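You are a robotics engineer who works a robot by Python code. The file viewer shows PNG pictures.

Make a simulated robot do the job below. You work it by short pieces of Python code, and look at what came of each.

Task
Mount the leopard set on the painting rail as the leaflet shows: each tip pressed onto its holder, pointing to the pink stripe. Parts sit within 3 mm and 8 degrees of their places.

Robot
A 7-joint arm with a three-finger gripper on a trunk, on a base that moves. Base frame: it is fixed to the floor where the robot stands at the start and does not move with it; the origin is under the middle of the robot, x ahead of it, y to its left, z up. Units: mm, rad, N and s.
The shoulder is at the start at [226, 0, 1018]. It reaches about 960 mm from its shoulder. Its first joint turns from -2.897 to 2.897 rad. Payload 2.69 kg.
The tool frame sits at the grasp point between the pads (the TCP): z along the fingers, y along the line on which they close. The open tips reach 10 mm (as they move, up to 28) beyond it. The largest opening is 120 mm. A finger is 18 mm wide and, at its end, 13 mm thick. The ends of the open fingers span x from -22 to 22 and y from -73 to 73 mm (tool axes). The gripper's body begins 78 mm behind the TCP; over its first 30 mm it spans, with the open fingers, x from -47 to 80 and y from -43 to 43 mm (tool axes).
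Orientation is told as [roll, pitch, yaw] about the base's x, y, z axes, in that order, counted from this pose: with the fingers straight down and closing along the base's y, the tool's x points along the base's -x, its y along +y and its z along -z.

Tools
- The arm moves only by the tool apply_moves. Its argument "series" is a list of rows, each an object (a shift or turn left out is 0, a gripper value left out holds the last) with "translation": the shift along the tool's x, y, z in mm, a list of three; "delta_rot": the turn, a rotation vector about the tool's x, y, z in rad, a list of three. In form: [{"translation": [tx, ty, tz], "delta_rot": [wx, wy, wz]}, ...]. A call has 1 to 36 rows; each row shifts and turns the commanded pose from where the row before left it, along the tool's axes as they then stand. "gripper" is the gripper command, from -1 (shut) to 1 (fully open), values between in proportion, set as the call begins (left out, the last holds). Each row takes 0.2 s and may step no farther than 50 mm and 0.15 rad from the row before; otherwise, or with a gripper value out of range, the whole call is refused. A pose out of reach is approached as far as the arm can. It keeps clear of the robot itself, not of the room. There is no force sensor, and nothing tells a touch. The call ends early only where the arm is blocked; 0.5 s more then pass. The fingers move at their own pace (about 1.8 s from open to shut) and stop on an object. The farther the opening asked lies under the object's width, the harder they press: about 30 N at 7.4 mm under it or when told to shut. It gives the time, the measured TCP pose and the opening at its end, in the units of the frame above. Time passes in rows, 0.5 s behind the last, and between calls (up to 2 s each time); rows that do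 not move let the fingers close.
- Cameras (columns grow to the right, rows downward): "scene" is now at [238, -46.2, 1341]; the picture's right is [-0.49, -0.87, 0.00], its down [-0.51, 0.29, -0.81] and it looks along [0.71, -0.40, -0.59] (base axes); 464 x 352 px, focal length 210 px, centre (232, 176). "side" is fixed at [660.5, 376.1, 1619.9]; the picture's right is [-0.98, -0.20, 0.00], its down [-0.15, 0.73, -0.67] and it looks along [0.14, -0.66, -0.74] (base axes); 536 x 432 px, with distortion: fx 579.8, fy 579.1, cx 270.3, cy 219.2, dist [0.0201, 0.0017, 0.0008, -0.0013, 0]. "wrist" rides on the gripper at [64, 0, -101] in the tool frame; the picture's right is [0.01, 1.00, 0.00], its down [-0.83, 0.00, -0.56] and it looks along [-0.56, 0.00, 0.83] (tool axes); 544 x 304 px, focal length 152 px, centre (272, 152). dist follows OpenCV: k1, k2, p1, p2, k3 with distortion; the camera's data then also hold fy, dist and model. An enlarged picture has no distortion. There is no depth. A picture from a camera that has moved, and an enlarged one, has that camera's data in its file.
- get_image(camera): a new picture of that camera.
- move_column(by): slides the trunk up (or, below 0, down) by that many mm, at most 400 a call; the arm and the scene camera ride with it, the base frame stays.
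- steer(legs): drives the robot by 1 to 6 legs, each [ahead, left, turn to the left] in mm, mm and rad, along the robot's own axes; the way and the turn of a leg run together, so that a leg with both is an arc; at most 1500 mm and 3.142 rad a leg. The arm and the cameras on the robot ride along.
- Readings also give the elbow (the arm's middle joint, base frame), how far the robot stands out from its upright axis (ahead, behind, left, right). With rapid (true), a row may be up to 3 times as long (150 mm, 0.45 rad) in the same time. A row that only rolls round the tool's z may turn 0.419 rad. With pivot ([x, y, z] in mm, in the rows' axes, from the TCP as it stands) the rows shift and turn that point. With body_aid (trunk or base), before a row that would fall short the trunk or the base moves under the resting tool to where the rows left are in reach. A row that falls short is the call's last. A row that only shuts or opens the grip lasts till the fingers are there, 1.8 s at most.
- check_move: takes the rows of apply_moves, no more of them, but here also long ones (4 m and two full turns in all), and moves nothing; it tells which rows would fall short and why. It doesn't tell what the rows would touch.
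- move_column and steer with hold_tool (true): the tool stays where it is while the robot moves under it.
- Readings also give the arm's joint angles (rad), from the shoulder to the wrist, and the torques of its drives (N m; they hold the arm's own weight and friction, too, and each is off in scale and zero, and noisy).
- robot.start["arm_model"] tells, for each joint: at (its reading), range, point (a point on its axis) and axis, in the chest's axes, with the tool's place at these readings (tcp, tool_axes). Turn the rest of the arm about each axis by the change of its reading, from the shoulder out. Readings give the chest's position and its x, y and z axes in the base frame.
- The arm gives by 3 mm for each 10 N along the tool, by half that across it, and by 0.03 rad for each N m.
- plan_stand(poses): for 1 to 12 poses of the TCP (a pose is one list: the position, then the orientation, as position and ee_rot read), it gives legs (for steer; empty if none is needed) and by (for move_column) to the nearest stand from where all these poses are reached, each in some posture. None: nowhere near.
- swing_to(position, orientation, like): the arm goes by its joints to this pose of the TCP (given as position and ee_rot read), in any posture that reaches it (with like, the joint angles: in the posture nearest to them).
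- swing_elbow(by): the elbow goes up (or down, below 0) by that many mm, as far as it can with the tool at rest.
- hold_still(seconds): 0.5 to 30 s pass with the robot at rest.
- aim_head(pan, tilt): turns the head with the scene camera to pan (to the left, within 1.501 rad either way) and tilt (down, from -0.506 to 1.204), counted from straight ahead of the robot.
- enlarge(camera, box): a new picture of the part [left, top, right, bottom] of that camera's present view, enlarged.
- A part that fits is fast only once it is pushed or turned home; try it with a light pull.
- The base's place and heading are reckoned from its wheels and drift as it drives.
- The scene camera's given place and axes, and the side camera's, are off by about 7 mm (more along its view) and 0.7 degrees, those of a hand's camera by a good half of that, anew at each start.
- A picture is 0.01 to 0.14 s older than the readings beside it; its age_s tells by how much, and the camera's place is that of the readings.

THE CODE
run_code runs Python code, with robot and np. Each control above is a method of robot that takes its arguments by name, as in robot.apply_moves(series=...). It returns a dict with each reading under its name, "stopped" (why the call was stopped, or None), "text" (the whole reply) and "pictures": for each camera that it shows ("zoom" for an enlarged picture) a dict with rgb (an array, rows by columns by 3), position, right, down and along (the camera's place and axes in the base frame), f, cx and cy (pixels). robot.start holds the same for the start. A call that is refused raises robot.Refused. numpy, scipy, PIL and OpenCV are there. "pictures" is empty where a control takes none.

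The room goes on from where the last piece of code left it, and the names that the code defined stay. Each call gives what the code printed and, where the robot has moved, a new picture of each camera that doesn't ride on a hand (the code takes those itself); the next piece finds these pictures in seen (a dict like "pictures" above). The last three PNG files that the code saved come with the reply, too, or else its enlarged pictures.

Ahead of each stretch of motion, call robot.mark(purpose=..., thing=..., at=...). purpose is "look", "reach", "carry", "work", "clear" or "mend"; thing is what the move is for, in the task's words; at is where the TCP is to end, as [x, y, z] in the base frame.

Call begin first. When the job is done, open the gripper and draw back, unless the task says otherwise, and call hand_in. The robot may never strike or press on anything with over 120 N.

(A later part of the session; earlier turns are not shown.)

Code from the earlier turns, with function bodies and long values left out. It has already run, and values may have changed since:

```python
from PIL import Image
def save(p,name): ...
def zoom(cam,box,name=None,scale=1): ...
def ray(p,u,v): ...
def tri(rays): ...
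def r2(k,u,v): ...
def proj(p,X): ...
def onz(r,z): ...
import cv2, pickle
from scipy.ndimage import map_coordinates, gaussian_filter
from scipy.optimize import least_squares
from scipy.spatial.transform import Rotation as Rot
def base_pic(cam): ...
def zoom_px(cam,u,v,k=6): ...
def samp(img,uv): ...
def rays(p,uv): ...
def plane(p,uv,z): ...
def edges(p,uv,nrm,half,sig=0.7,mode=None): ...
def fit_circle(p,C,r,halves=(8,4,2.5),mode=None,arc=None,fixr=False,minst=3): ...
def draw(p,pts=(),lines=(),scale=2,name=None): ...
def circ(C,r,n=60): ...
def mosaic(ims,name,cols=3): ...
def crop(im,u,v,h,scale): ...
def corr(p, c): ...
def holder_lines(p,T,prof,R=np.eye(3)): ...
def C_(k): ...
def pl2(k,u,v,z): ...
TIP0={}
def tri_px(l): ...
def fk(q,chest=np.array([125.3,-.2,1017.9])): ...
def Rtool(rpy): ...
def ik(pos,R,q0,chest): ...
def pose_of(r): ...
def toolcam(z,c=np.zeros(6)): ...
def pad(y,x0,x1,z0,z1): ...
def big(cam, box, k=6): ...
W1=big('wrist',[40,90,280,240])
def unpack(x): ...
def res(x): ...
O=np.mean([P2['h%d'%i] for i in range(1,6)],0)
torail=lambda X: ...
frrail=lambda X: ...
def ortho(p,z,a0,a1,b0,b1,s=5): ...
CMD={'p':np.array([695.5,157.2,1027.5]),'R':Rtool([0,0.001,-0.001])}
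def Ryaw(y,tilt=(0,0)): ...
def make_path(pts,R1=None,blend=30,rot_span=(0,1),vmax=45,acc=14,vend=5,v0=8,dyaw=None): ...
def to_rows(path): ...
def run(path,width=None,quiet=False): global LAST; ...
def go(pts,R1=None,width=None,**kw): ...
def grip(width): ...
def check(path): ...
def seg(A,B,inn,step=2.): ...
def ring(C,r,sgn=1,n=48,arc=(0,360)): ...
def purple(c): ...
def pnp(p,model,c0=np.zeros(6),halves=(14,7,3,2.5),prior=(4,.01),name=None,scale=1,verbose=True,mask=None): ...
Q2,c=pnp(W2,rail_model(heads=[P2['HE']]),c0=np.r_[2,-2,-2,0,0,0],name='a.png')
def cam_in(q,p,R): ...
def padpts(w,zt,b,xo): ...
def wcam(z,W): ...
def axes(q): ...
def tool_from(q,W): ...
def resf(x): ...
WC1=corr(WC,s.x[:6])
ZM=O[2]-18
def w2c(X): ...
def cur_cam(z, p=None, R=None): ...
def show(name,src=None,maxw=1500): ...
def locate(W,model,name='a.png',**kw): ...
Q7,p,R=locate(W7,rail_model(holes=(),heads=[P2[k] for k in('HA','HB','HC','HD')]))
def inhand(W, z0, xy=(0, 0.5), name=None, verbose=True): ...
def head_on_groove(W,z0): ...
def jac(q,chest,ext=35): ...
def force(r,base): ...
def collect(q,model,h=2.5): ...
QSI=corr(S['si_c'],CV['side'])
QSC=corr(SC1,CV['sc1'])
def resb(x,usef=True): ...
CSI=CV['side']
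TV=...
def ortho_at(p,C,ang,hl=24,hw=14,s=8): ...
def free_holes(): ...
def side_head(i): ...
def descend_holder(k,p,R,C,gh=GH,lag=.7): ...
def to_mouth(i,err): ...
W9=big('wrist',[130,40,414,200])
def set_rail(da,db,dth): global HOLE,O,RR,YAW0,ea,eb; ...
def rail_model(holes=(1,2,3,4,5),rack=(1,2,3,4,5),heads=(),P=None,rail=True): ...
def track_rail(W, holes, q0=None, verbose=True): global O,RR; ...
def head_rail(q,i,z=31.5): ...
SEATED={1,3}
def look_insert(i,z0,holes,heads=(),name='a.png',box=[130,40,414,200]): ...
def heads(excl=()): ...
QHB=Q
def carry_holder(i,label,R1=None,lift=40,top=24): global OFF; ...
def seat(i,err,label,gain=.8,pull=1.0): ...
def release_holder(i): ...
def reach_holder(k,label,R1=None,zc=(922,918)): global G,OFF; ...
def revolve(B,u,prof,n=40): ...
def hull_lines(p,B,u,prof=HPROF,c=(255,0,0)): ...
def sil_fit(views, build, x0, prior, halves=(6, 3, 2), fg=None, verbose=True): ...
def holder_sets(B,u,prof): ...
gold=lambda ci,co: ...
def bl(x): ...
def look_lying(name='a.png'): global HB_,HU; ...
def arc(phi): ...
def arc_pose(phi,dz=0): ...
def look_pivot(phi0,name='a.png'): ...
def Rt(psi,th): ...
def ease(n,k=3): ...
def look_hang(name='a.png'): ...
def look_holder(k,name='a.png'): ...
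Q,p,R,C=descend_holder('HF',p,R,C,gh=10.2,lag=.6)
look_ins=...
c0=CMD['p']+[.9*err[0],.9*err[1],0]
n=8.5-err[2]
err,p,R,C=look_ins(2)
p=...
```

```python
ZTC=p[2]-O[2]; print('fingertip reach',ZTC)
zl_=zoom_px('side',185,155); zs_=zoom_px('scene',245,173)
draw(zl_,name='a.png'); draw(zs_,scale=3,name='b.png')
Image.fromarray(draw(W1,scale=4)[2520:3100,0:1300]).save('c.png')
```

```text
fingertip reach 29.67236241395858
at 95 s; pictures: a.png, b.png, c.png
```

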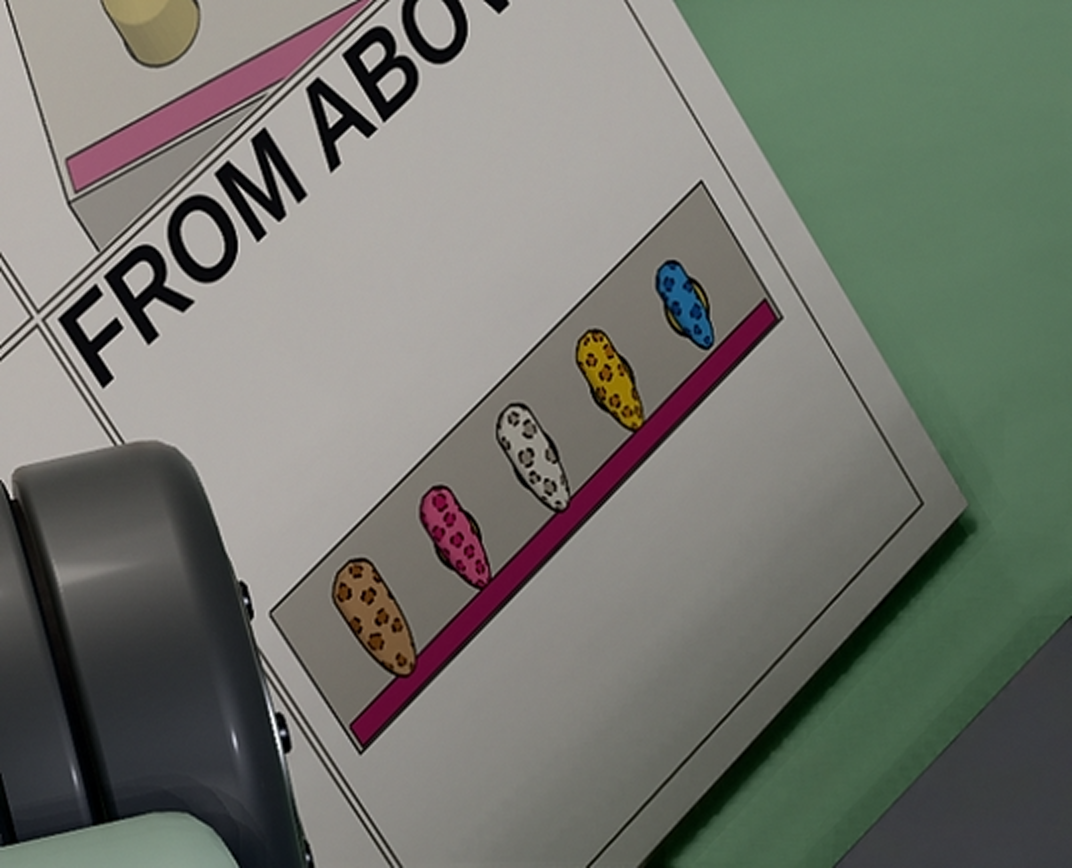

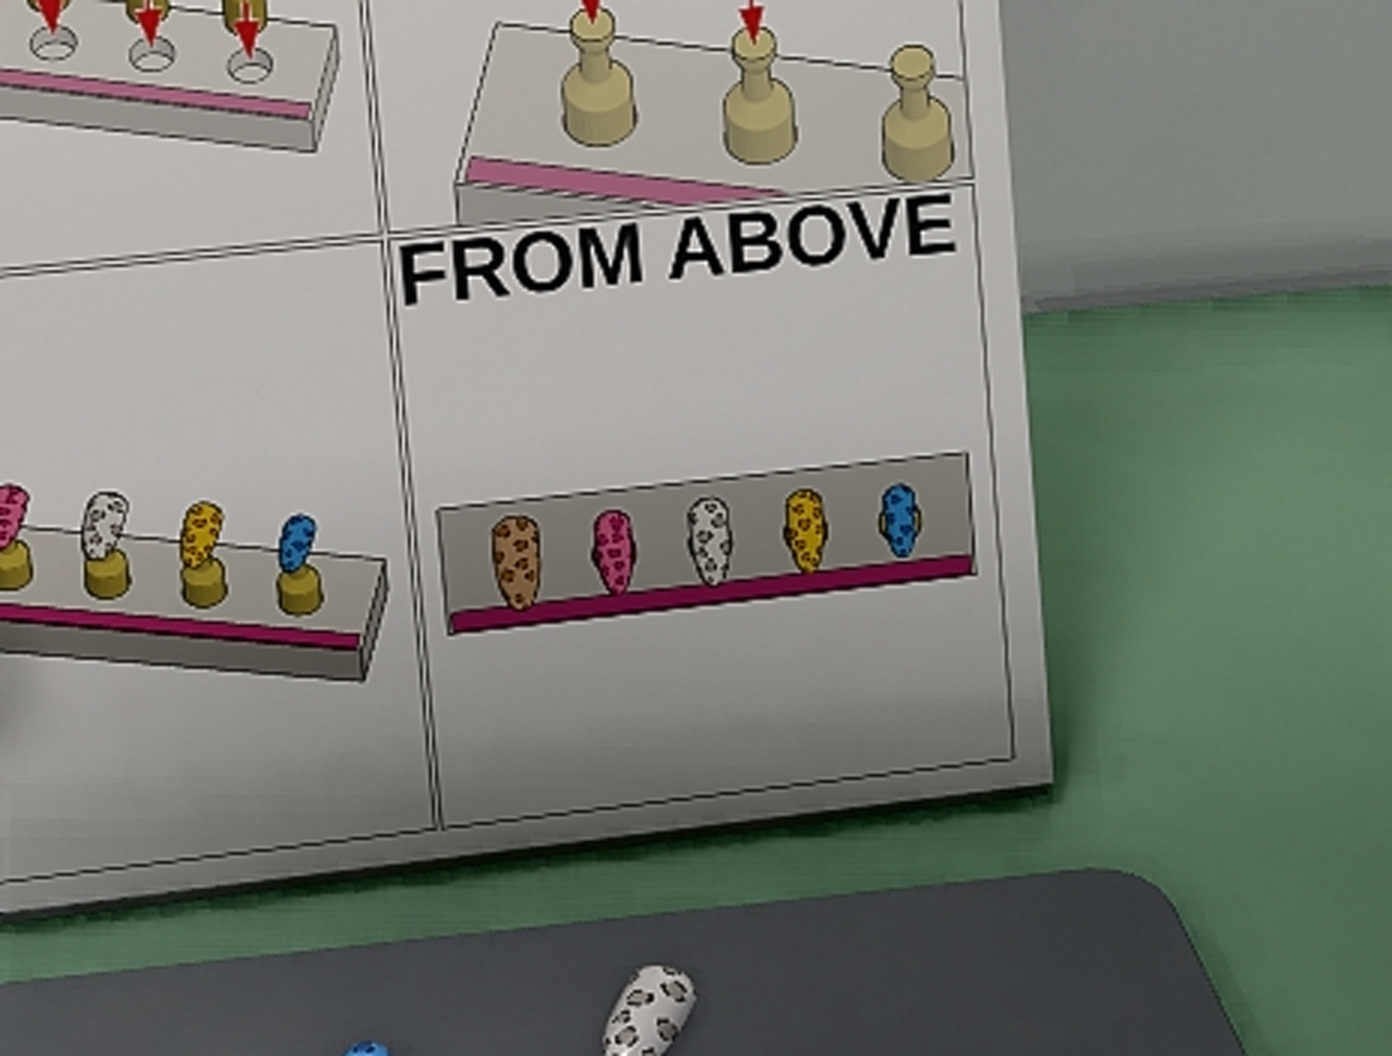

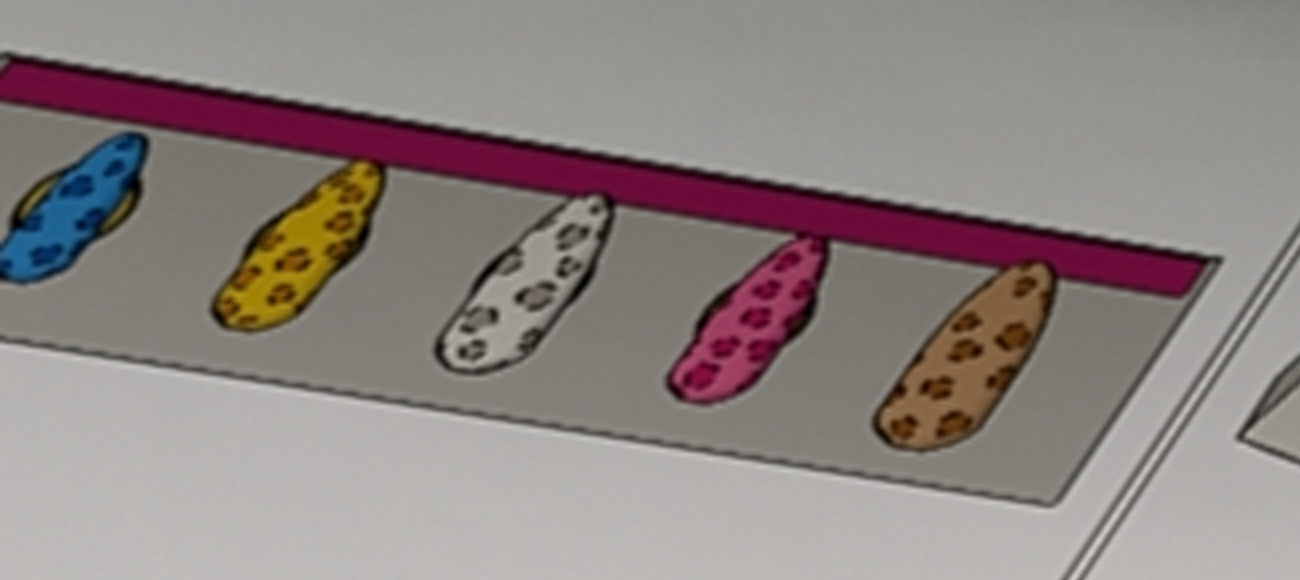

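```python
src=np.float32([[271,614],[702,181],[782,319],[361,753]])/2-.5; s_=6
dst=np.float32([[10,10],[220,10],[220,58],[10,58]])*s_-.5
im=cv2.warpPerspective(zl_['rgb'],cv2.getPerspectiveTransform(src,dst),(230*s_,68*s_),flags=cv2.INTER_CUBIC)
cv2.line(im,(0,34*s_),(230*s_,34*s_),(0,255,0),1)
for i in range(5): cv2.line(im,((39+38*i)*s_,0),((39+38*i)*s_,68*s_),(0,255,0),1)
Image.fromarray(im).save('a.png')
TS=np.array([0,.02,.06,.12,.2,.32,.48,.62,.75,.86,.94,.985,1])
FW=np.array([.25,.45,.68,.88,.98,1,.97,.89,.75,.57,.38,.19,.02]); FH=FW.copy()
DIM={'tan':[36,18,6],'pink':[32,14,4.7],'white':[34,15,5],'yellow':[32,14,4.7],'blue':[28,12,4]}
def tip_local(L,Wd,H,fw=None,fh=None,n=15):
    fw=FW if fw is None else fw; fh=FH if fh is None else fh
    th=np.linspace(0,np.pi,n)
    return np.stack([np.repeat(((TS-.5)*L)[:,None],n,1),fw[:,None]*Wd/2*np.cos(th),fh[:,None]*H*np.sin(th)],-1).reshape(-1,3)
def on_mat(k,x,y,a,dim=None,**kw): return tip_local(*(dim or DIM[k]),**kw)@Rot.from_rotvec([0,0,a]).as_matrix().T+[x,y,ZM]
def grey(c): return (c.max(-1)-c.min(-1))<.16*c.max(-1)+5
def tipfg(k):
    if k=='white': return lambda ci,co:(ci.mean(1)>co.mean(1)*1.25)&grey(co)&~purple(co)
    return lambda ci,co:~grey(ci)&~purple(ci)&grey(co)&~purple(co)
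Q9=track_rail(W9,(2,4,5),q0=pnp(W9,rail_model(holes=(2,4,5)),c0=np.r_[3,-3,-4,0,0,0],verbose=False)[0]) if False else pnp(W9,rail_model(holes=(2,4,5)),c0=np.r_[3,-3,-4,0,0,0])[0]
TV['tan']=[QSI,QSC,Q2,Q9]; TV['blue']=[TV['blue'][0],QSC,Q2,Q9,Q]; TV['yellow']=[TV['yellow'][0],QSC,TV['yellow'][2],QHB]; TV['pink']=[QSC,Q7,corr(zoom_px('side',352,227),CSI)]
TV['blue']=TV['blue'][:4]
TP={}; ims=[]
for k in TV:
    x=sil_fit(TV[k],lambda x:[on_mat(k,x[0],x[1],x[2],list(x[3:6]))],np.r_[TIP0[k][0][:2],TIP0[k][1],DIM[k]],[2,2,.1,2,1,1.5],fg=tipfg(k))
    TP[k]=x
    for q in (TV[k]+TV[k])[:4]:
        V_=on_mat(k,*x[:3],list(x[3:6])); uv=proj(q,V_); h=cv2.convexHull(uv.astype(np.float32),returnPoints=False)[:,0]; c=uv.mean(0); sc=260/np.ptp(uv,axis=0).max()
        l,t=int(c[0]-150/sc),int(c[1]-110/sc); sub=dict(q); sub['rgb']=np.pad(q['rgb'],((200,200),(200,200),(0,0)))[t+200:t+200+int(220/sc),l+200:l+200+int(300/sc)]
        ims.append(draw(sub,lines=[(uv[np.r_[h,h[0]]]-[l,t],(0,255,0))],scale=sc))
mosaic(ims,'b.png',4)
```

```text
pnp n 506 inl 486 med 0.18 c [ 4.407 -1.057 -2.875] [-3.487  3.536 -6.358] sd [0.085 0.066 0.038] [0.347 0.619 0.147]
sil n [37, 39, 66, 90] med 0.61 x [1030.902  -83.592    0.795   35.68    17.194    5.015] sd [0.068 0.047 0.005 0.142 0.096 0.196]
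Traceback (most recent call last):
  File "code59", line 44, in sil_fit
    s=least_squares(g,x,x_scale=np.asarray(prior,float)); x=s.x
  File "code59", line 43, in g
    r=raw(x)/sc; return np.r_[wts*np.sign(r)*np.sqrt(np.log1p(r*r))*.6,(x-x0)/prior]
      ~~~^^^
  File "code59", line 39, in raw
    X=np.array([sets[k][a]*(1-f)+sets[k][b]*f for k,a,b,f,*_ in items]); out.append(((proj(p,X)-E)*N).sum(1))
                                                                                      ~~~~^^^^^
  File "code6", line 15, in proj
    d=np.asarray(X,float)-p['position']; z=d@p['along']
      ~~~~~~~~~~~~~~~~~~~^~~~~~~~~~~~~~
ValueError: operands could not be broadcast together with shapes (0,) (3,)
at 95 s; pictures: a.png
```

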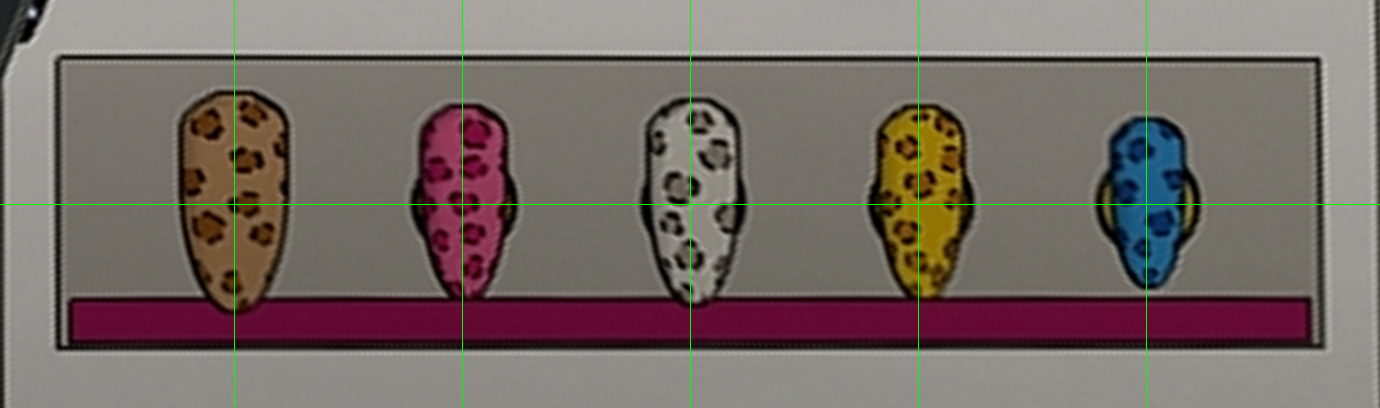

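```python
def sil_collect(p,sets,h,fg):
    uv=[proj(p,S_) for S_ in sets]; hs=[cv2.convexHull(u.astype(np.float32),returnPoints=False)[:,0] for u in uv]; items=[]
    for k,(u,hh) in enumerate(zip(uv,hs)):
        cen=u.mean(0)
        for a,b in zip(hh,np.roll(hh,-1)):
            L=np.linalg.norm(u[b]-u[a])
            if L<1e-3: continue
            t=(u[b]-u[a])/L; n=np.array([t[1],-t[0]]); n*=np.sign(n@(u[a]-cen)); m=max(int(L/2.5),1)
            for f in (np.arange(m)+.5)/m:
                P=u[a]*(1-f)+u[b]*f
                if any(cv2.pointPolygonTest(uv[j][hs[j]].astype(np.float32),tuple(map(float,P+n)),False)>=0 for j in range(len(uv)) if j!=k): continue
                if h+4<P[0]<p['rgb'].shape[1]-h-4 and h+4<P[1]<p['rgb'].shape[0]-h-4: items.append((k,a,b,f,P,n,min(L/m/2.5,1)))
    if not items: return None
    P=np.array([i[4] for i in items]); N=np.array([i[5] for i in items])
    l,t=np.maximum(P.min(0)-h-10,0).astype(int); r_,b=(P.max(0)+h+10).astype(int); sub={'rgb':p['rgb'][t:b,l:r_]}; o=np.array([l,t])
    E,st=edges(sub,P-o,N,h); img=gaussian_filter(sub['rgb'].astype(float),(.7,.7,0)); ok=st>3
    if fg: ok&=fg(samp(img,E-2.5*N),samp(img,E+2.5*N))
    if ok.sum()<3: return None
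    it=[i for i,k in zip(items,ok) if k]; off=np.r_[0,np.cumsum([len(s_) for s_ in sets])]
    return dict(p=p,a=np.array([off[i[0]]+i[1] for i in it]),b=np.array([off[i[0]]+i[2] for i in it]),f=np.array([i[3] for i in it])[:,None],w=np.sqrt([i[6] for i in it]),E=E[ok]+o,N=N[ok])
def sil_res(d,V_): return ((proj(d['p'],V_[d['a']]*(1-d['f'])+V_[d['b']]*d['f'])-d['E'])*d['N']).sum(1)
def rob(r): return np.sign(r)*np.sqrt(np.log1p(r*r))*.6
def sil_fit(views,build,x0,prior,halves=(6,3,2),fg=None,verbose=True,xs=None):
    x0=np.array(x0,float); x=x0.copy() if xs is None else np.array(xs,float); prior=np.asarray(prior,float)
    for h in halves:
        D=[d for d in(sil_collect(p,build(x),h,fg) for p in views) if d]; sc=max(h/6,.4)
        def g(x):
            V_=np.concatenate(build(x)); return np.concatenate([d['w']*rob(sil_res(d,V_)/sc) for d in D]+[(x-x0)/prior])
        s=least_squares(g,x,x_scale=prior); x=s.x
    sd=np.sqrt(np.diag(np.linalg.inv(s.jac.T@s.jac))); V_=np.concatenate(build(x))
    if verbose: print('sil n',[len(d['a']) for d in D],'med',[float(np.median(np.abs(sil_res(d,V_))).round(2)) for d in D],'x',x,'sd',sd)
    return x
for k in TV:
    TP[k]=sil_fit(TV[k],lambda x:[on_mat(k,x[0],x[1],x[2],list(x[3:6]))],np.r_[TIP0[k][0][:2],TIP0[k][1],DIM[k]],[2,2,.1,2,1,1.5],fg=tipfg(k))
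# joint shape refinement
KS=list(TV); nS=len(TS)
for it in range(3):
    D={k:[d for d in(sil_collect(p,[on_mat(k,*TP[k][:3],list(TP[k][3:6]))],2.5,tipfg(k)) for p in TV[k]) if d] for k in KS}
    x0=np.r_[FW,FH,np.concatenate([TP[k] for k in KS])]
    def g(x):
        fw,fh=x[:nS],x[nS:2*nS]; r=[(x[:2*nS]-x0[:2*nS])/.1,[(fw[5]-1)/.002,(fh[5]-1)/.002],np.diff(np.diff(fh)/np.diff(TS))/4]
        for j,k in enumerate(KS):
            t=x[2*nS+6*j:2*nS+6*j+6]; V_=on_mat(k,*t[:3],list(t[3:]),fw=fw,fh=fh); r+=[d['w']*rob(sil_res(d,V_)/.5) for d in D[k]]
        return np.concatenate(r)
    s=least_squares(g,x0,x_scale='jac'); FW,FH=s.x[:nS].copy(),s.x[nS:2*nS].copy()
    for j,k in enumerate(KS): TP[k]=s.x[2*nS+6*j:2*nS+6*j+6].copy()
print(FW,FH)
def tip_crop(q,V_,size=(300,220),extra=()):
    uv=proj(q,V_); h=cv2.convexHull(uv.astype(np.float32),returnPoints=False)[:,0]; c=(uv.max(0)+uv.min(0))/2; sc=min(.85*size[0]/np.ptp(uv[:,0]),.85*size[1]/np.ptp(uv[:,1]))
    l,t=int(c[0]-size[0]/2/sc),int(c[1]-size[1]/2/sc); sub={'rgb':np.pad(q['rgb'],((400,400),(400,400),(0,0)))[t+400:t+400+int(size[1]/sc),l+400:l+400+int(size[0]/sc)]}
    return draw(sub,lines=[(uv[np.r_[h,h[0]]]-[l,t],(0,255,0))]+[(proj(q,e)-[l,t],(255,0,0)) for e in extra],scale=sc)
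ims=[]
for k in KS:
    print(k,TP[k],np.degrees(TP[k][2])); ims+=[tip_crop(q,on_mat(k,*TP[k][:3],list(TP[k][3:6]))) for q in (TV[k]+TV[k])[:4]]
mosaic(ims,'b.png',4)
```

```text
sil n [39, 41, 73, 108] med [0.49, 0.56, 0.57, 0.59] x [1030.901  -83.595    0.795   35.658   17.167    4.996] sd [0.062 0.042 0.004 0.125 0.086 0.183]
sil n [5] med [0.57] x [ 928.74  -303.068    2.007   28.423   11.904    4.832] sd [0.954 1.372 0.068 1.973 0.972 1.221]
sil n [58, 43, 45] med [0.33, 0.44, 0.61] x [ 916.568 -367.143    2.215   33.562   14.71     5.12 ] sd [0.092 0.115 0.006 0.331 0.104 0.259]
sil n [56, 52, 81, 140] med [0.52, 0.37, 0.48, 0.46] x [ 735.011 -316.408   -1.761   32.41    13.941    4.252] sd [0.026 0.034 0.003 0.082 0.057 0.224]
sil n [57, 131, 57] med [0.39, 0.52, 0.41] x [ 654.553 -361.088   -1.983   32.45    13.56     5.256] sd [0.042 0.065 0.004 0.134 0.095 0.152]
[0.414 0.585 0.846 1.003 1.    1.    0.992 0.928 0.81  0.643 0.442 0.244 0.017] [0.441 0.553 0.757 0.934 0.996 1.    0.995 0.935 0.799 0.669 0.464 0.249 0.156]
tan [1030.687  -83.808    0.802   35.074   16.89     4.835] 45.92496941769284
blue [-6.842e+10 -1.378e+10  9.777e+09  2.699e+10 -2.041e+10  1.267e+10] 560208679583.8162
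Traceback (most recent call last):
  File "code76", line 55, in <module>
    print(k,TP[k],np.degrees(TP[k][2])); ims+=[tip_crop(q,on_mat(k,*TP[k][:3],list(TP[k][3:6]))) for q in (TV[k]+TV[k])[:4]]
                                               ~~~~~~~~^^^^^^^^^^^^^^^^^^^^^^^^^^^^^^^^^^^^^^^^^
  File "code76", line 52, in tip_crop
    return draw(sub,lines=[(uv[np.r_[h,h[0]]]-[l,t],(0,255,0))]+[(proj(q,e)-[l,t],(255,0,0)) for e in extra],scale=sc)
  File "code8", line 48, in draw
    im=cv2.resize(p['rgb'],None,fx=scale,fy=scale,interpolation=cv2.INTER_CUBIC)
cv2.error: OpenCV(4.12.0) /io/opencv/modules/imgproc/src/resize.cpp:4214: error: (-215:Assertion failed) !dsize.empty() in function 'resize'
at 95 s; pictures: none, as the robot has not moved
```

```python
def purple(c): return (c[...,2]>c[...,1]*1.28+3)&(c[...,2]>=c[...,0])&(c[...,0]>=c[...,1]*.92)
def tipfg(k):
    if k=='white': return lambda ci,co:(ci.mean(1)>co.mean(1)*1.25)&grey(co)&~purple(co)
    if k=='blue': return lambda ci,co:(ci[:,2]>ci[:,0]*1.4+5)&~purple(ci)&grey(co)&~purple(co)
    return lambda ci,co:(ci[:,0]>ci[:,2]*1.15+3)&~grey(ci)&grey(co)&~purple(co)
for k in TV:
    TP[k]=sil_fit(TV[k],lambda x:[on_mat(k,x[0],x[1],x[2],list(x[3:6]))],np.r_[TIP0[k][0][:2],TIP0[k][1],DIM[k]],[2,2,.1,2,1,1.5],fg=tipfg(k))
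for it in range(3):
    D={k:[d for d in(sil_collect(p,[on_mat(k,*TP[k][:3],list(TP[k][3:6]))],2.5,tipfg(k)) for p in TV[k]) if d] for k in KS}
    x0=np.r_[FW,FH,np.concatenate([TP[k] for k in KS])]
    s=least_squares(g,x0,x_scale='jac'); FW,FH=s.x[:nS].copy(),s.x[nS:2*nS].copy()
    for j,k in enumerate(KS): TP[k]=s.x[2*nS+6*j:2*nS+6*j+6].copy()
print(FW,FH); ims=[]
for k in KS:
    print(k,TP[k],np.degrees(TP[k][2])); ims+=[tip_crop(q,on_mat(k,*TP[k][:3],list(TP[k][3:6]))) for q in (TV[k]+TV[k])[:4]]
mosaic(ims,'b.png',4)
```

```text
sil n [59, 47, 76, 126] med [0.59, 0.48, 0.25, 0.3] x [1030.684  -83.818    0.801   35.044   16.909    4.819] sd [0.049 0.035 0.003 0.108 0.068 0.128]
sil n [40, 37, 31, 66] med [0.47, 0.5, 0.39, 0.4] x [ 928.097 -302.508    2.069   26.78    11.471    5.566] sd [0.044 0.076 0.004 0.185 0.07  0.185]
sil n [59, 43, 43] med [0.24, 0.41, 0.36] x [ 916.576 -367.351    2.247   31.375   14.596    4.954] sd [0.085 0.105 0.007 0.285 0.097 0.241]
sil n [61, 43, 87, 150] med [0.51, 0.21, 0.28, 0.16] x [ 735.105 -316.57    -1.75    31.556   13.724    3.411] sd [0.019 0.028 0.002 0.068 0.041 0.231]
sil n [51, 128, 52] med [0.27, 0.18, 0.43] x [ 654.623 -361.092   -2.001   31.362   13.247    4.945] sd [0.032 0.054 0.003 0.108 0.076 0.129]
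[0.443 0.592 0.857 0.998 0.998 1.    0.99  0.928 0.812 0.649 0.451 0.27  0.018] [0.535 0.646 0.856 0.978 0.996 1.    1.005 0.946 0.815 0.683 0.488 0.275 0.189]
tan [1030.664  -83.849    0.802   34.896   16.928    4.733] 45.93305642040176
blue [ 928.039 -302.428    2.069   26.372   11.492    5.588] 118.51645050369613
white [ 917.122 -367.783    2.221   29.542   14.59     4.56 ] 127.24877206624528
yellow [ 735.126 -316.59    -1.749   31.423   13.784    3.095] -100.1824887920451
pink [ 654.636 -361.015   -2.002   31.089   13.228    4.97 ] -114.68566034805696
at 95 s; pictures: b.png
```

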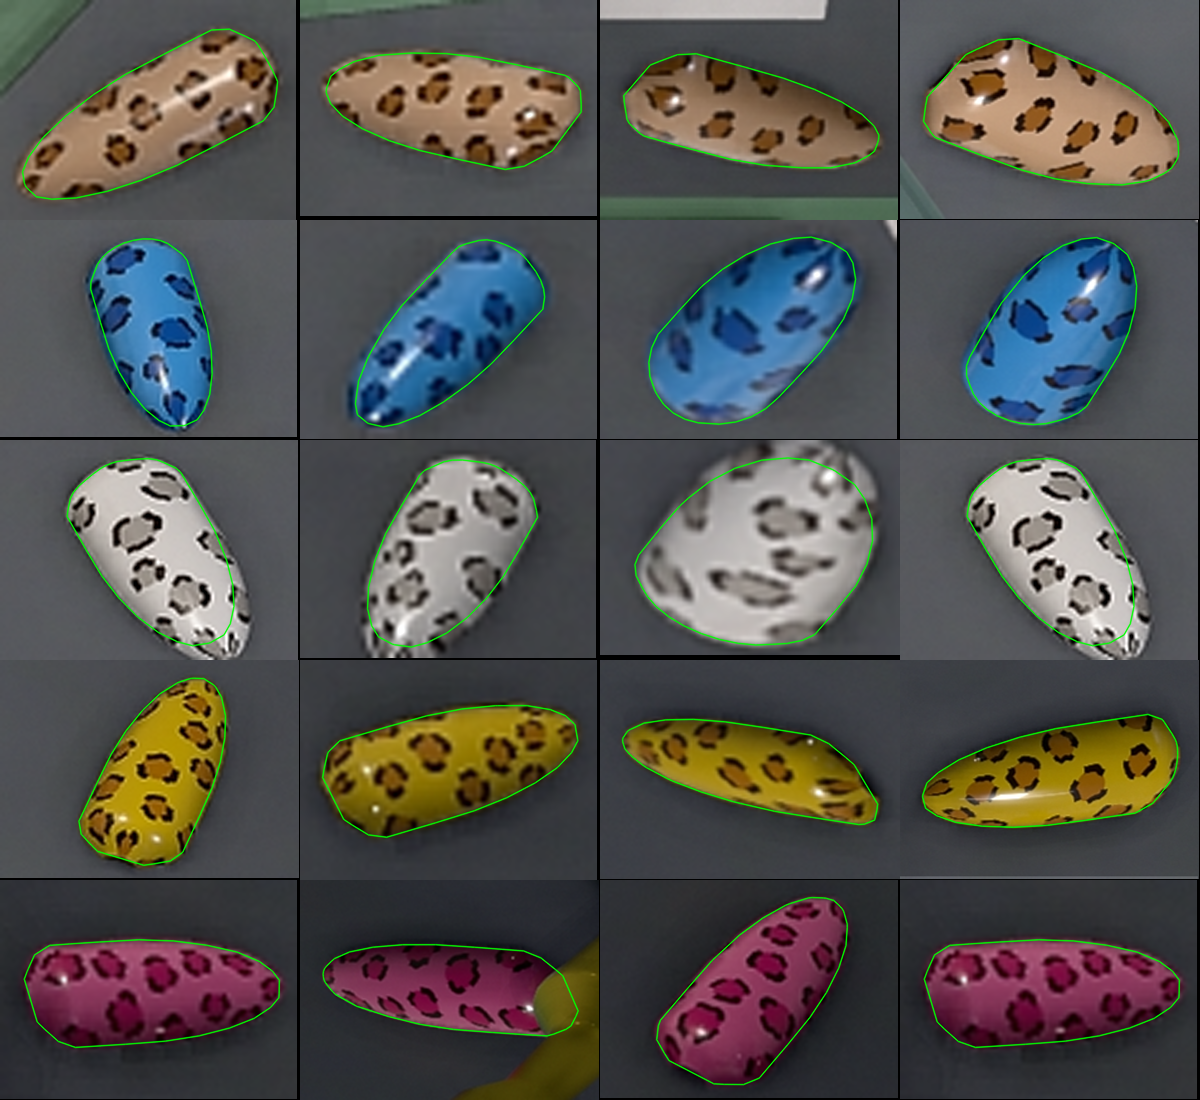

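```python
def tip_edges(sub,P,N,h,k):
    img=gaussian_filter(sub['rgb'].astype(float),(.6,.6,0)); s=np.arange(-h-2,h+3.01,.25)
    C=samp(img,P[:,None,:]+N[:,None,:]*s[None,:,None]); bg=C[:,-6:].mean(1); okbg=(C[:,-6:].std(1).max(1)<3.5)&~purple(bg)&grey(bg)
    E=P.copy(); ok=np.zeros(len(P),bool)
    for i in range(len(P)):
        b=bg[i]; g_=C[i]@b/(b@b); chroma=np.linalg.norm(C[i]-g_[:,None]*b,axis=1)
        if k=='white': d=np.abs(g_-1)*np.linalg.norm(b); d=np.where(g_>1,d,np.maximum(d-.3*np.linalg.norm(b),0)); th=20
        else: d=chroma; th=7
        j=np.nonzero(d>th)[0]
        if not okbg[i] or len(j)==0 or j[-1]<3 or j[-1]>len(s)-7: continue
        j=j[-1]; pk=d[max(j-9,0):j+1].max()
        if pk<1.8*th or purple(C[i,max(j-6,0)]): continue
        jj=np.nonzero(d[:j+1]>=pk/2)[0][-1]; f=(d[jj]-pk/2)/max(d[jj]-d[jj+1],1e-6)
        E[i]=P[i]+N[i]*(s[jj]+.25*min(f,1)); ok[i]=True
    return E,ok
_sil_collect=sil_collect
def sil_collect(p,sets,h,fg):
    if not isinstance(fg,str): return _sil_collect(p,sets,h,fg)
    u=proj(p,sets[0]); hh=cv2.convexHull(u.astype(np.float32),returnPoints=False)[:,0]; cen=u.mean(0); it=[]
    for a,b in zip(hh,np.roll(hh,-1)):
        L=np.linalg.norm(u[b]-u[a])
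        if L<1e-3: continue
        t=(u[b]-u[a])/L; n=np.array([t[1],-t[0]]); n*=np.sign(n@(u[a]-cen)); m=max(int(L/2.5),1)
        for f in (np.arange(m)+.5)/m:
            P=u[a]*(1-f)+u[b]*f
            if h+6<P[0]<p['rgb'].shape[1]-h-6 and h+6<P[1]<p['rgb'].shape[0]-h-6: it.append((a,b,f,P,n,min(L/m/2.5,1)))
    if not it: return None
    P=np.array([i[3] for i in it]); N=np.array([i[4] for i in it]); l,t=np.maximum(P.min(0)-h-10,0).astype(int); r_,b=(P.max(0)+h+10).astype(int); o=np.array([l,t])
    E,ok=tip_edges({'rgb':p['rgb'][t:b,l:r_]},P-o,N,h,fg)
    if ok.sum()<3: return None
    it=[i for i,k in zip(it,ok) if k]
    return dict(p=p,a=np.array([i[0] for i in it]),b=np.array([i[1] for i in it]),f=np.array([i[2] for i in it])[:,None],w=np.sqrt([i[5] for i in it]),E=E[ok]+o,N=N[ok])
DIM={'tan':[36,17.5,5.5],'pink':[32,13.8,5],'white':[34,14.8,5],'yellow':[32,13.8,5],'blue':[28,11.7,5]}
FW=np.array([.35,.55,.8,.96,1,1,.98,.91,.79,.62,.42,.22,.02]); FH=FW.copy()
for k in TV:
    TP[k]=sil_fit(TV[k],lambda x:[on_mat(k,x[0],x[1],x[2],list(x[3:6]))],np.r_[TIP0[k][0][:2],TIP0[k][1],DIM[k]],[2,2,.1,.3,.5,1.],fg=k)
for it in range(3):
    D={k:[d for d in(sil_collect(p,[on_mat(k,*TP[k][:3],list(TP[k][3:6]))],3,k) for p in TV[k]) if d] for k in KS}
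    x0=np.r_[FW,FH,np.concatenate([TP[k] for k in KS])]
    g2=lambda x:np.r_[g(x),[(x[2*nS+6*j+3]-DIM[k][0])/.1 for j,k in enumerate(KS)]]
    s=least_squares(g2,x0,x_scale='jac'); FW,FH=s.x[:nS].copy(),s.x[nS:2*nS].copy()
    for j,k in enumerate(KS): TP[k]=s.x[2*nS+6*j:2*nS+6*j+6].copy()
print(FW,FH); ims=[]
for k in KS:
    print(k,TP[k],np.degrees(TP[k][2])); ims+=[tip_crop(q,on_mat(k,*TP[k][:3],list(TP[k][3:6]))) for q in (TV[k]+TV[k])[:4]]
mosaic(ims,'b.png',4)
```

```text
sil n [59, 54, 87, 139] med [0.18, 0.22, 0.26, 0.31] x [1030.866  -83.739    0.798   36.31    17.438    4.805] sd [0.044 0.035 0.003 0.102 0.066 0.128]
sil n [62, 42, 51, 97] med [1.12, 0.55, 0.84, 0.23] x [ 928.097 -302.906    2.054   27.835   12.42     5.072] sd [0.036 0.067 0.003 0.159 0.048 0.146]
sil n [68, 43, 46] med [0.2, 0.3, 0.39] x [ 915.912 -366.728    2.255   33.816   14.678    4.72 ] sd [0.068 0.085 0.005 0.184 0.09  0.214]
sil n [78, 58, 92, 181] med [0.42, 0.14, 0.29, 0.35] x [ 735.125 -316.56    -1.748   32.273   14.102    4.027] sd [0.018 0.027 0.002 0.066 0.04  0.154]
sil n [66, 132, 78] med [0.23, 0.25, 0.43] x [ 654.67  -361.242   -1.997   32.159   13.797    4.834] sd [0.029 0.05  0.003 0.096 0.068 0.118]
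[ 0.409  0.57   0.83   0.993  0.998  1.     0.991  0.929  0.8    0.64   0.433  0.222 -0.051] [0.442 0.538 0.782 0.928 0.996 1.    1.01  0.942 0.858 0.653 0.435 0.206 0.123]
tan [1030.863  -83.782    0.8     36.016   17.306    4.606] 45.86445068664585
blue [ 928.109 -302.915    2.053   27.934   12.218    5.108] 117.63305809936443
white [ 915.949 -366.764    2.256   33.963   14.468    4.618] 129.27147404135331
yellow [ 735.13  -316.602   -1.749   32.044   13.934    3.896] -100.19560019031582
pink [ 654.675 -361.256   -1.998   32.021   13.662    4.633] -114.48493358136012
at 95 s; pictures: b.png
```

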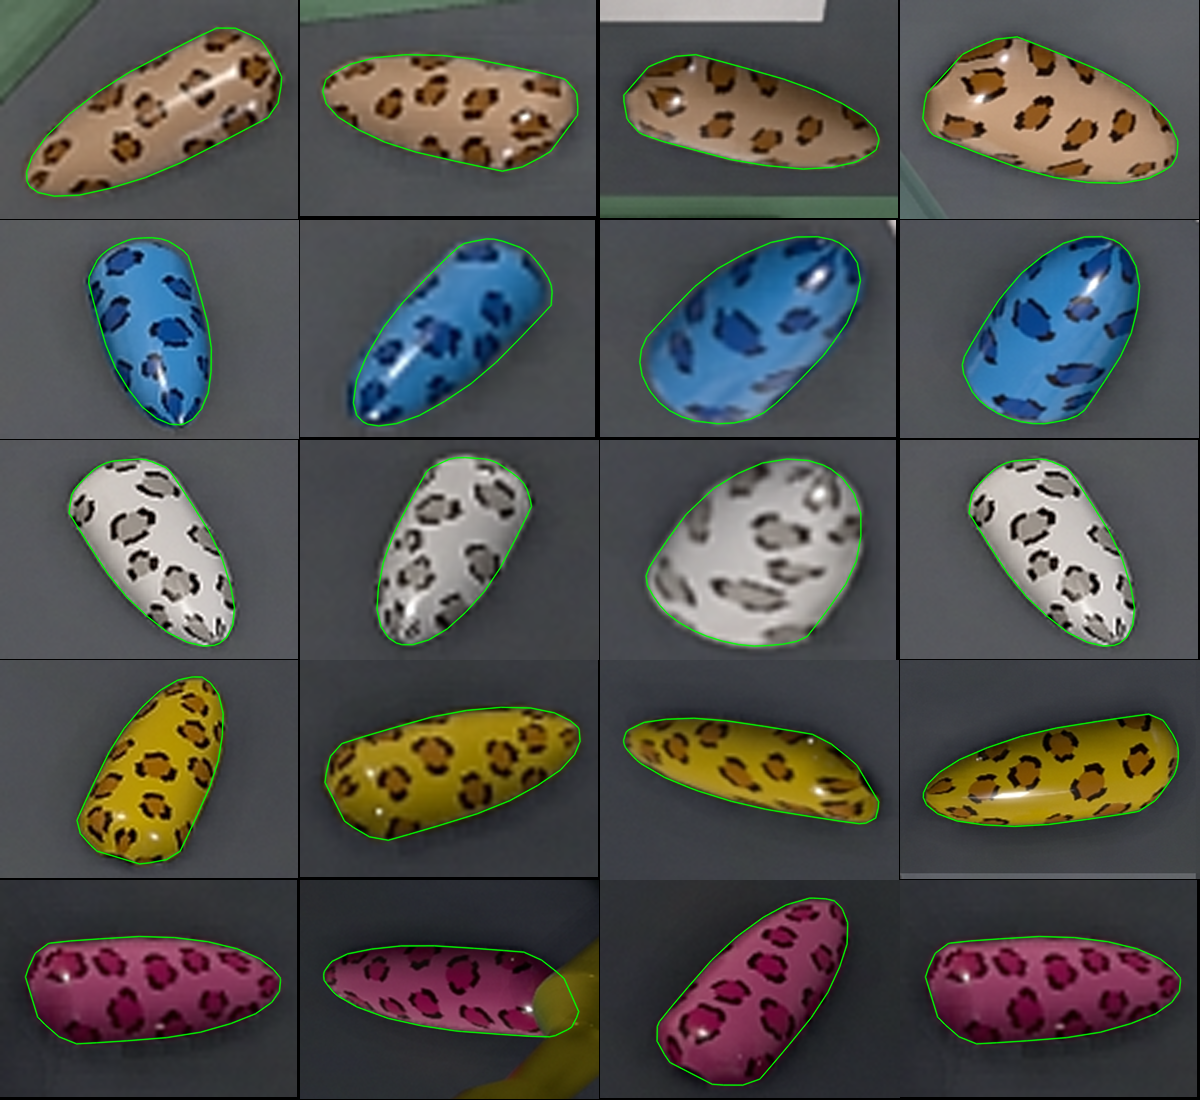

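```python
ZTC=29.55; FW[-1]=.02
SH={k:list(TP[k][3:6]) for k in KS}
for k in KS: SH[k][2]=4.6
GOFF=3.5   # grasp centre behind the tip's centre
def tip_dir(k): return np.array([np.cos(TP[k][2]),np.sin(TP[k][2]),0])
def grasp_pt(k,h): return np.r_[(TP[k][:2]-GOFF*tip_dir(k)[:2]),ZM+ZTC+h]
def look_tip(k,name='a.png',box=[100,70,444,245]):
    W=big('wrist',box); Q,p,R=locate(W,rail_model(holes=(),heads=()),name='b.png')
    z=cur_cam(zoom_px('wrist',270,132),p,R)
    x=sil_fit([z],lambda x:[on_mat(k,x[0],x[1],x[2],SH[k])],TP[k][:3],[2,2,.1],fg=k,halves=(10,5,3))
    V_=on_mat(k,*x,SH[k]); uv=proj(z,V_); h=cv2.convexHull(uv.astype(np.float32),returnPoints=False)[:,0]
    draw(z,lines=[(uv[np.r_[h,h[0]]],(0,255,0))],name=name); print('moved',x-TP[k][:3]); TP[k][:3]=x
    d=R.T@tip_dir(k); print('grasp pt in tool',R.T@(grasp_pt(k,0)-p),'dir',d,'fingertips above mat',p[2]-ZTC-ZM); return z,p,R
k='tan'; OFF=np.array([4.,-8.,-3.4]); R1=Ryaw(TP[k][2])
tgt=w2c(grasp_pt(k,10))
path=make_path([np.r_[CMD['p'][:2],916],np.r_[tgt[:2],910],tgt],R1,blend=[26,30],vmax=40,acc=10,v0=7,vend=4,rot_span=(.22,.75)); print(check(path))
robot.mark(purpose='reach',thing='tan tip',at=[float(v) for v in tgt-[0,0,10]])
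run(path); z,p,R=look_tip(k)
```

```text
every row is in reach
10 rows; stopped: None cmd [1024.426  -78.294  845.989] meas-cmd [ 1.074 -3.806  1.911] rot(mrad) [ 1.339  5.675 -3.493] w 27.2
  q [-0.529, 1.74, 1.616, 1.311, 1.395, 1.574, 1.562] tau [-0.34, 25.6, -8.54, -0.34, -0.06, -0.01, -0.03] chest [321.3, -0.3, 1017.6]
pnp n 143 inl 140 med 0.13 c [ 1.189 -2.122  0.555] [ 5.828  3.073 -6.262] sd [0.237 0.119 0.25 ] [0.927 1.714 0.57 ]
tool world [1029.585  -88.117  843.264] minus cmd [ 5.159 -9.822 -2.725] rot mrad [ 5.828  3.073 -6.262] | minus meas [ 4.085 -6.017 -4.636]
sil n [187] med [0.64] x [1030.605  -84.052    0.796] sd [0.026 0.027 0.003]
moved [-0.258 -0.27  -0.005]
grasp pt in tool [-0.092  2.048 10.688] dir [-1.     0.002  0.002] fingertips above mat 10.674847872588884
at 97 s; pictures: scene, side, b.png, a.png
```

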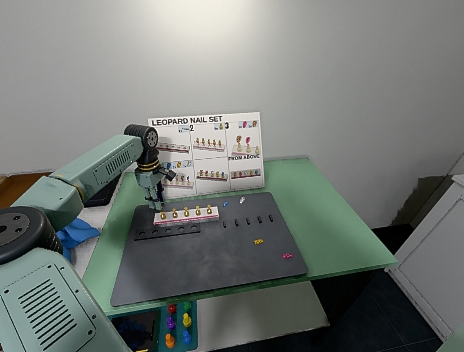

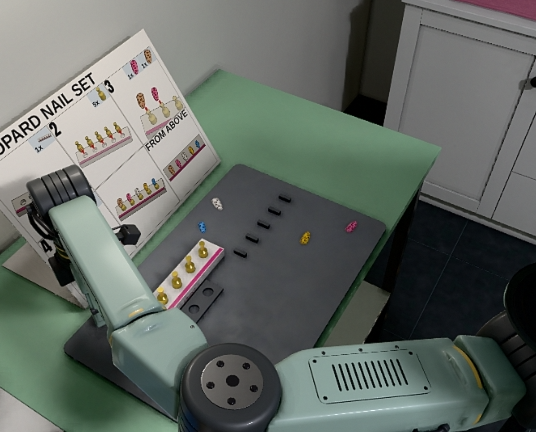

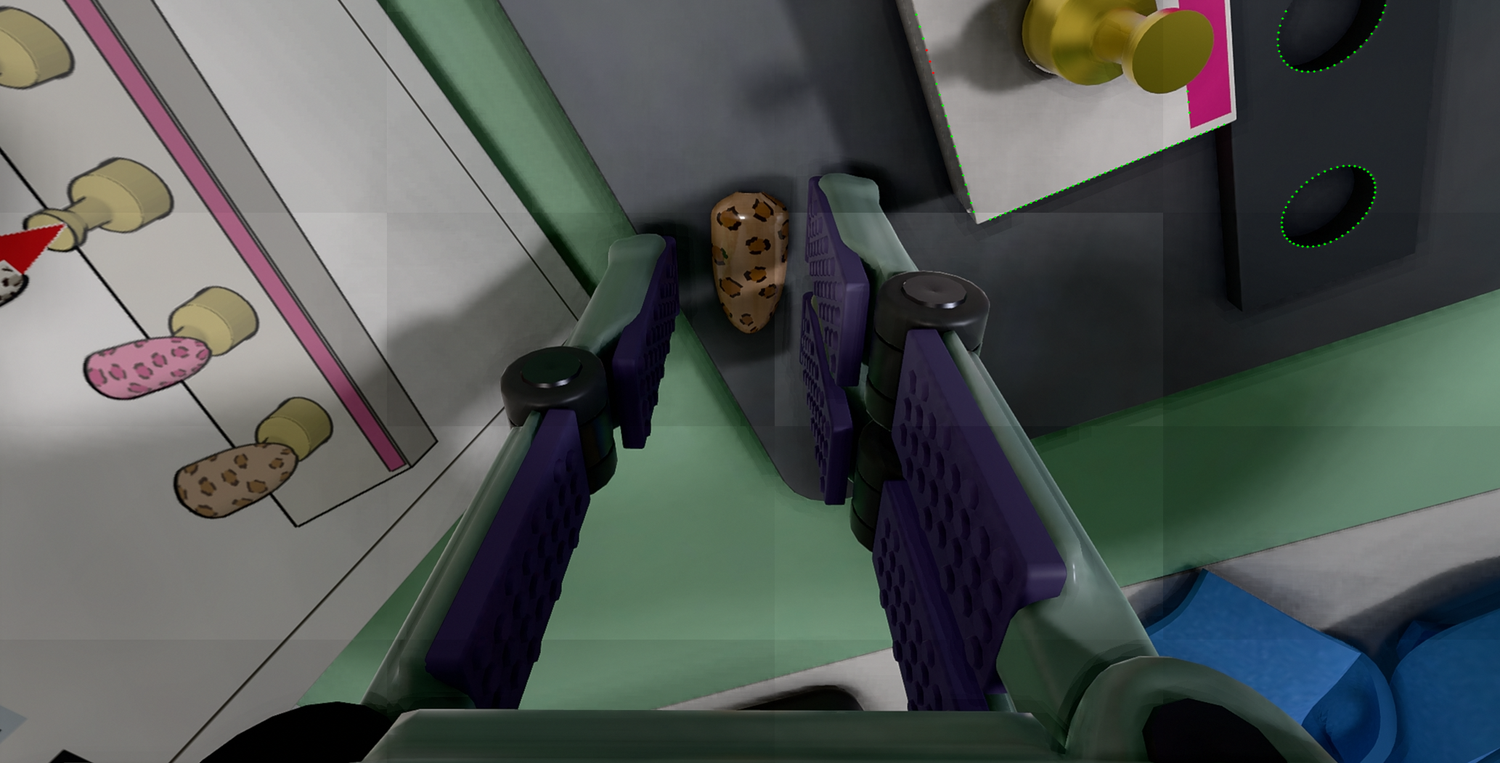

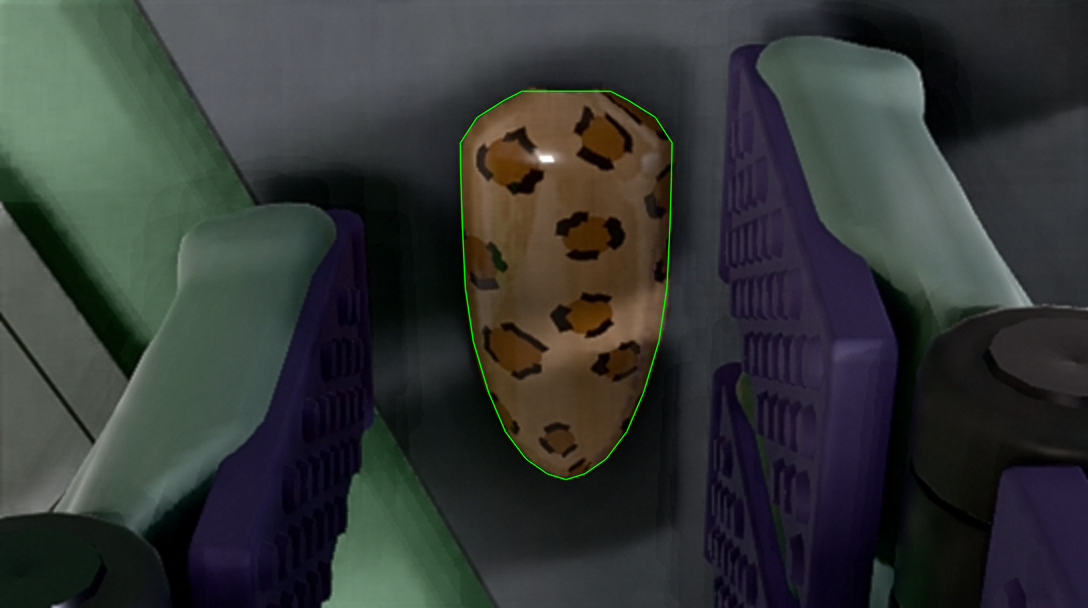

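```python
REF={}; REF[k]=(z,TP[k][:3].copy())
def down_tip(k,p,R,gain=.8,lag=.2):
    d=grasp_pt(k,0)-p
    go([CMD['p']+[gain*d[0],gain*d[1],d[2]+lag]],vmax=6,acc=2,v0=3,vend=1.2); return look_tip(k)
z,p,R=down_tip(k,p,R)
```

```text
4 rows; stopped: None cmd [1023.283  -77.043  835.514] meas-cmd [ 1.117 -1.557  1.586] rot(mrad) [ 1.333  5.677 -1.493] w 27.2
  q [-0.539, 1.726, 1.627, 1.326, 1.405, 1.559, 1.557] tau [-0.34, 23.6, -7.88, -0.19, -0.09, 0.08, -0.05] chest [321.2, -0.2, 1017.7]
pnp n 142 inl 141 med 0.14 c [ 0.965 -0.422  0.288] [ 5.656  2.859 -5.523] sd [0.205 0.106 0.222] [0.853 1.588 0.566]
tool world [1028.206  -85.148  832.523] minus cmd [ 4.924 -8.105 -2.991] rot mrad [ 5.656  2.859 -5.523] | minus meas [ 3.806 -6.548 -4.577]
sil n [202] med [0.58] x [1030.598  -83.986    0.796] sd [0.022 0.023 0.002]
moved [-0.007  0.066 -0.   ]
grasp pt in tool [ 0.996 -0.896 -0.073] dir [-1.     0.001  0.002] fingertips above mat -0.06542770477187787
at 99 s; pictures: scene, side, b.png, a.png
```

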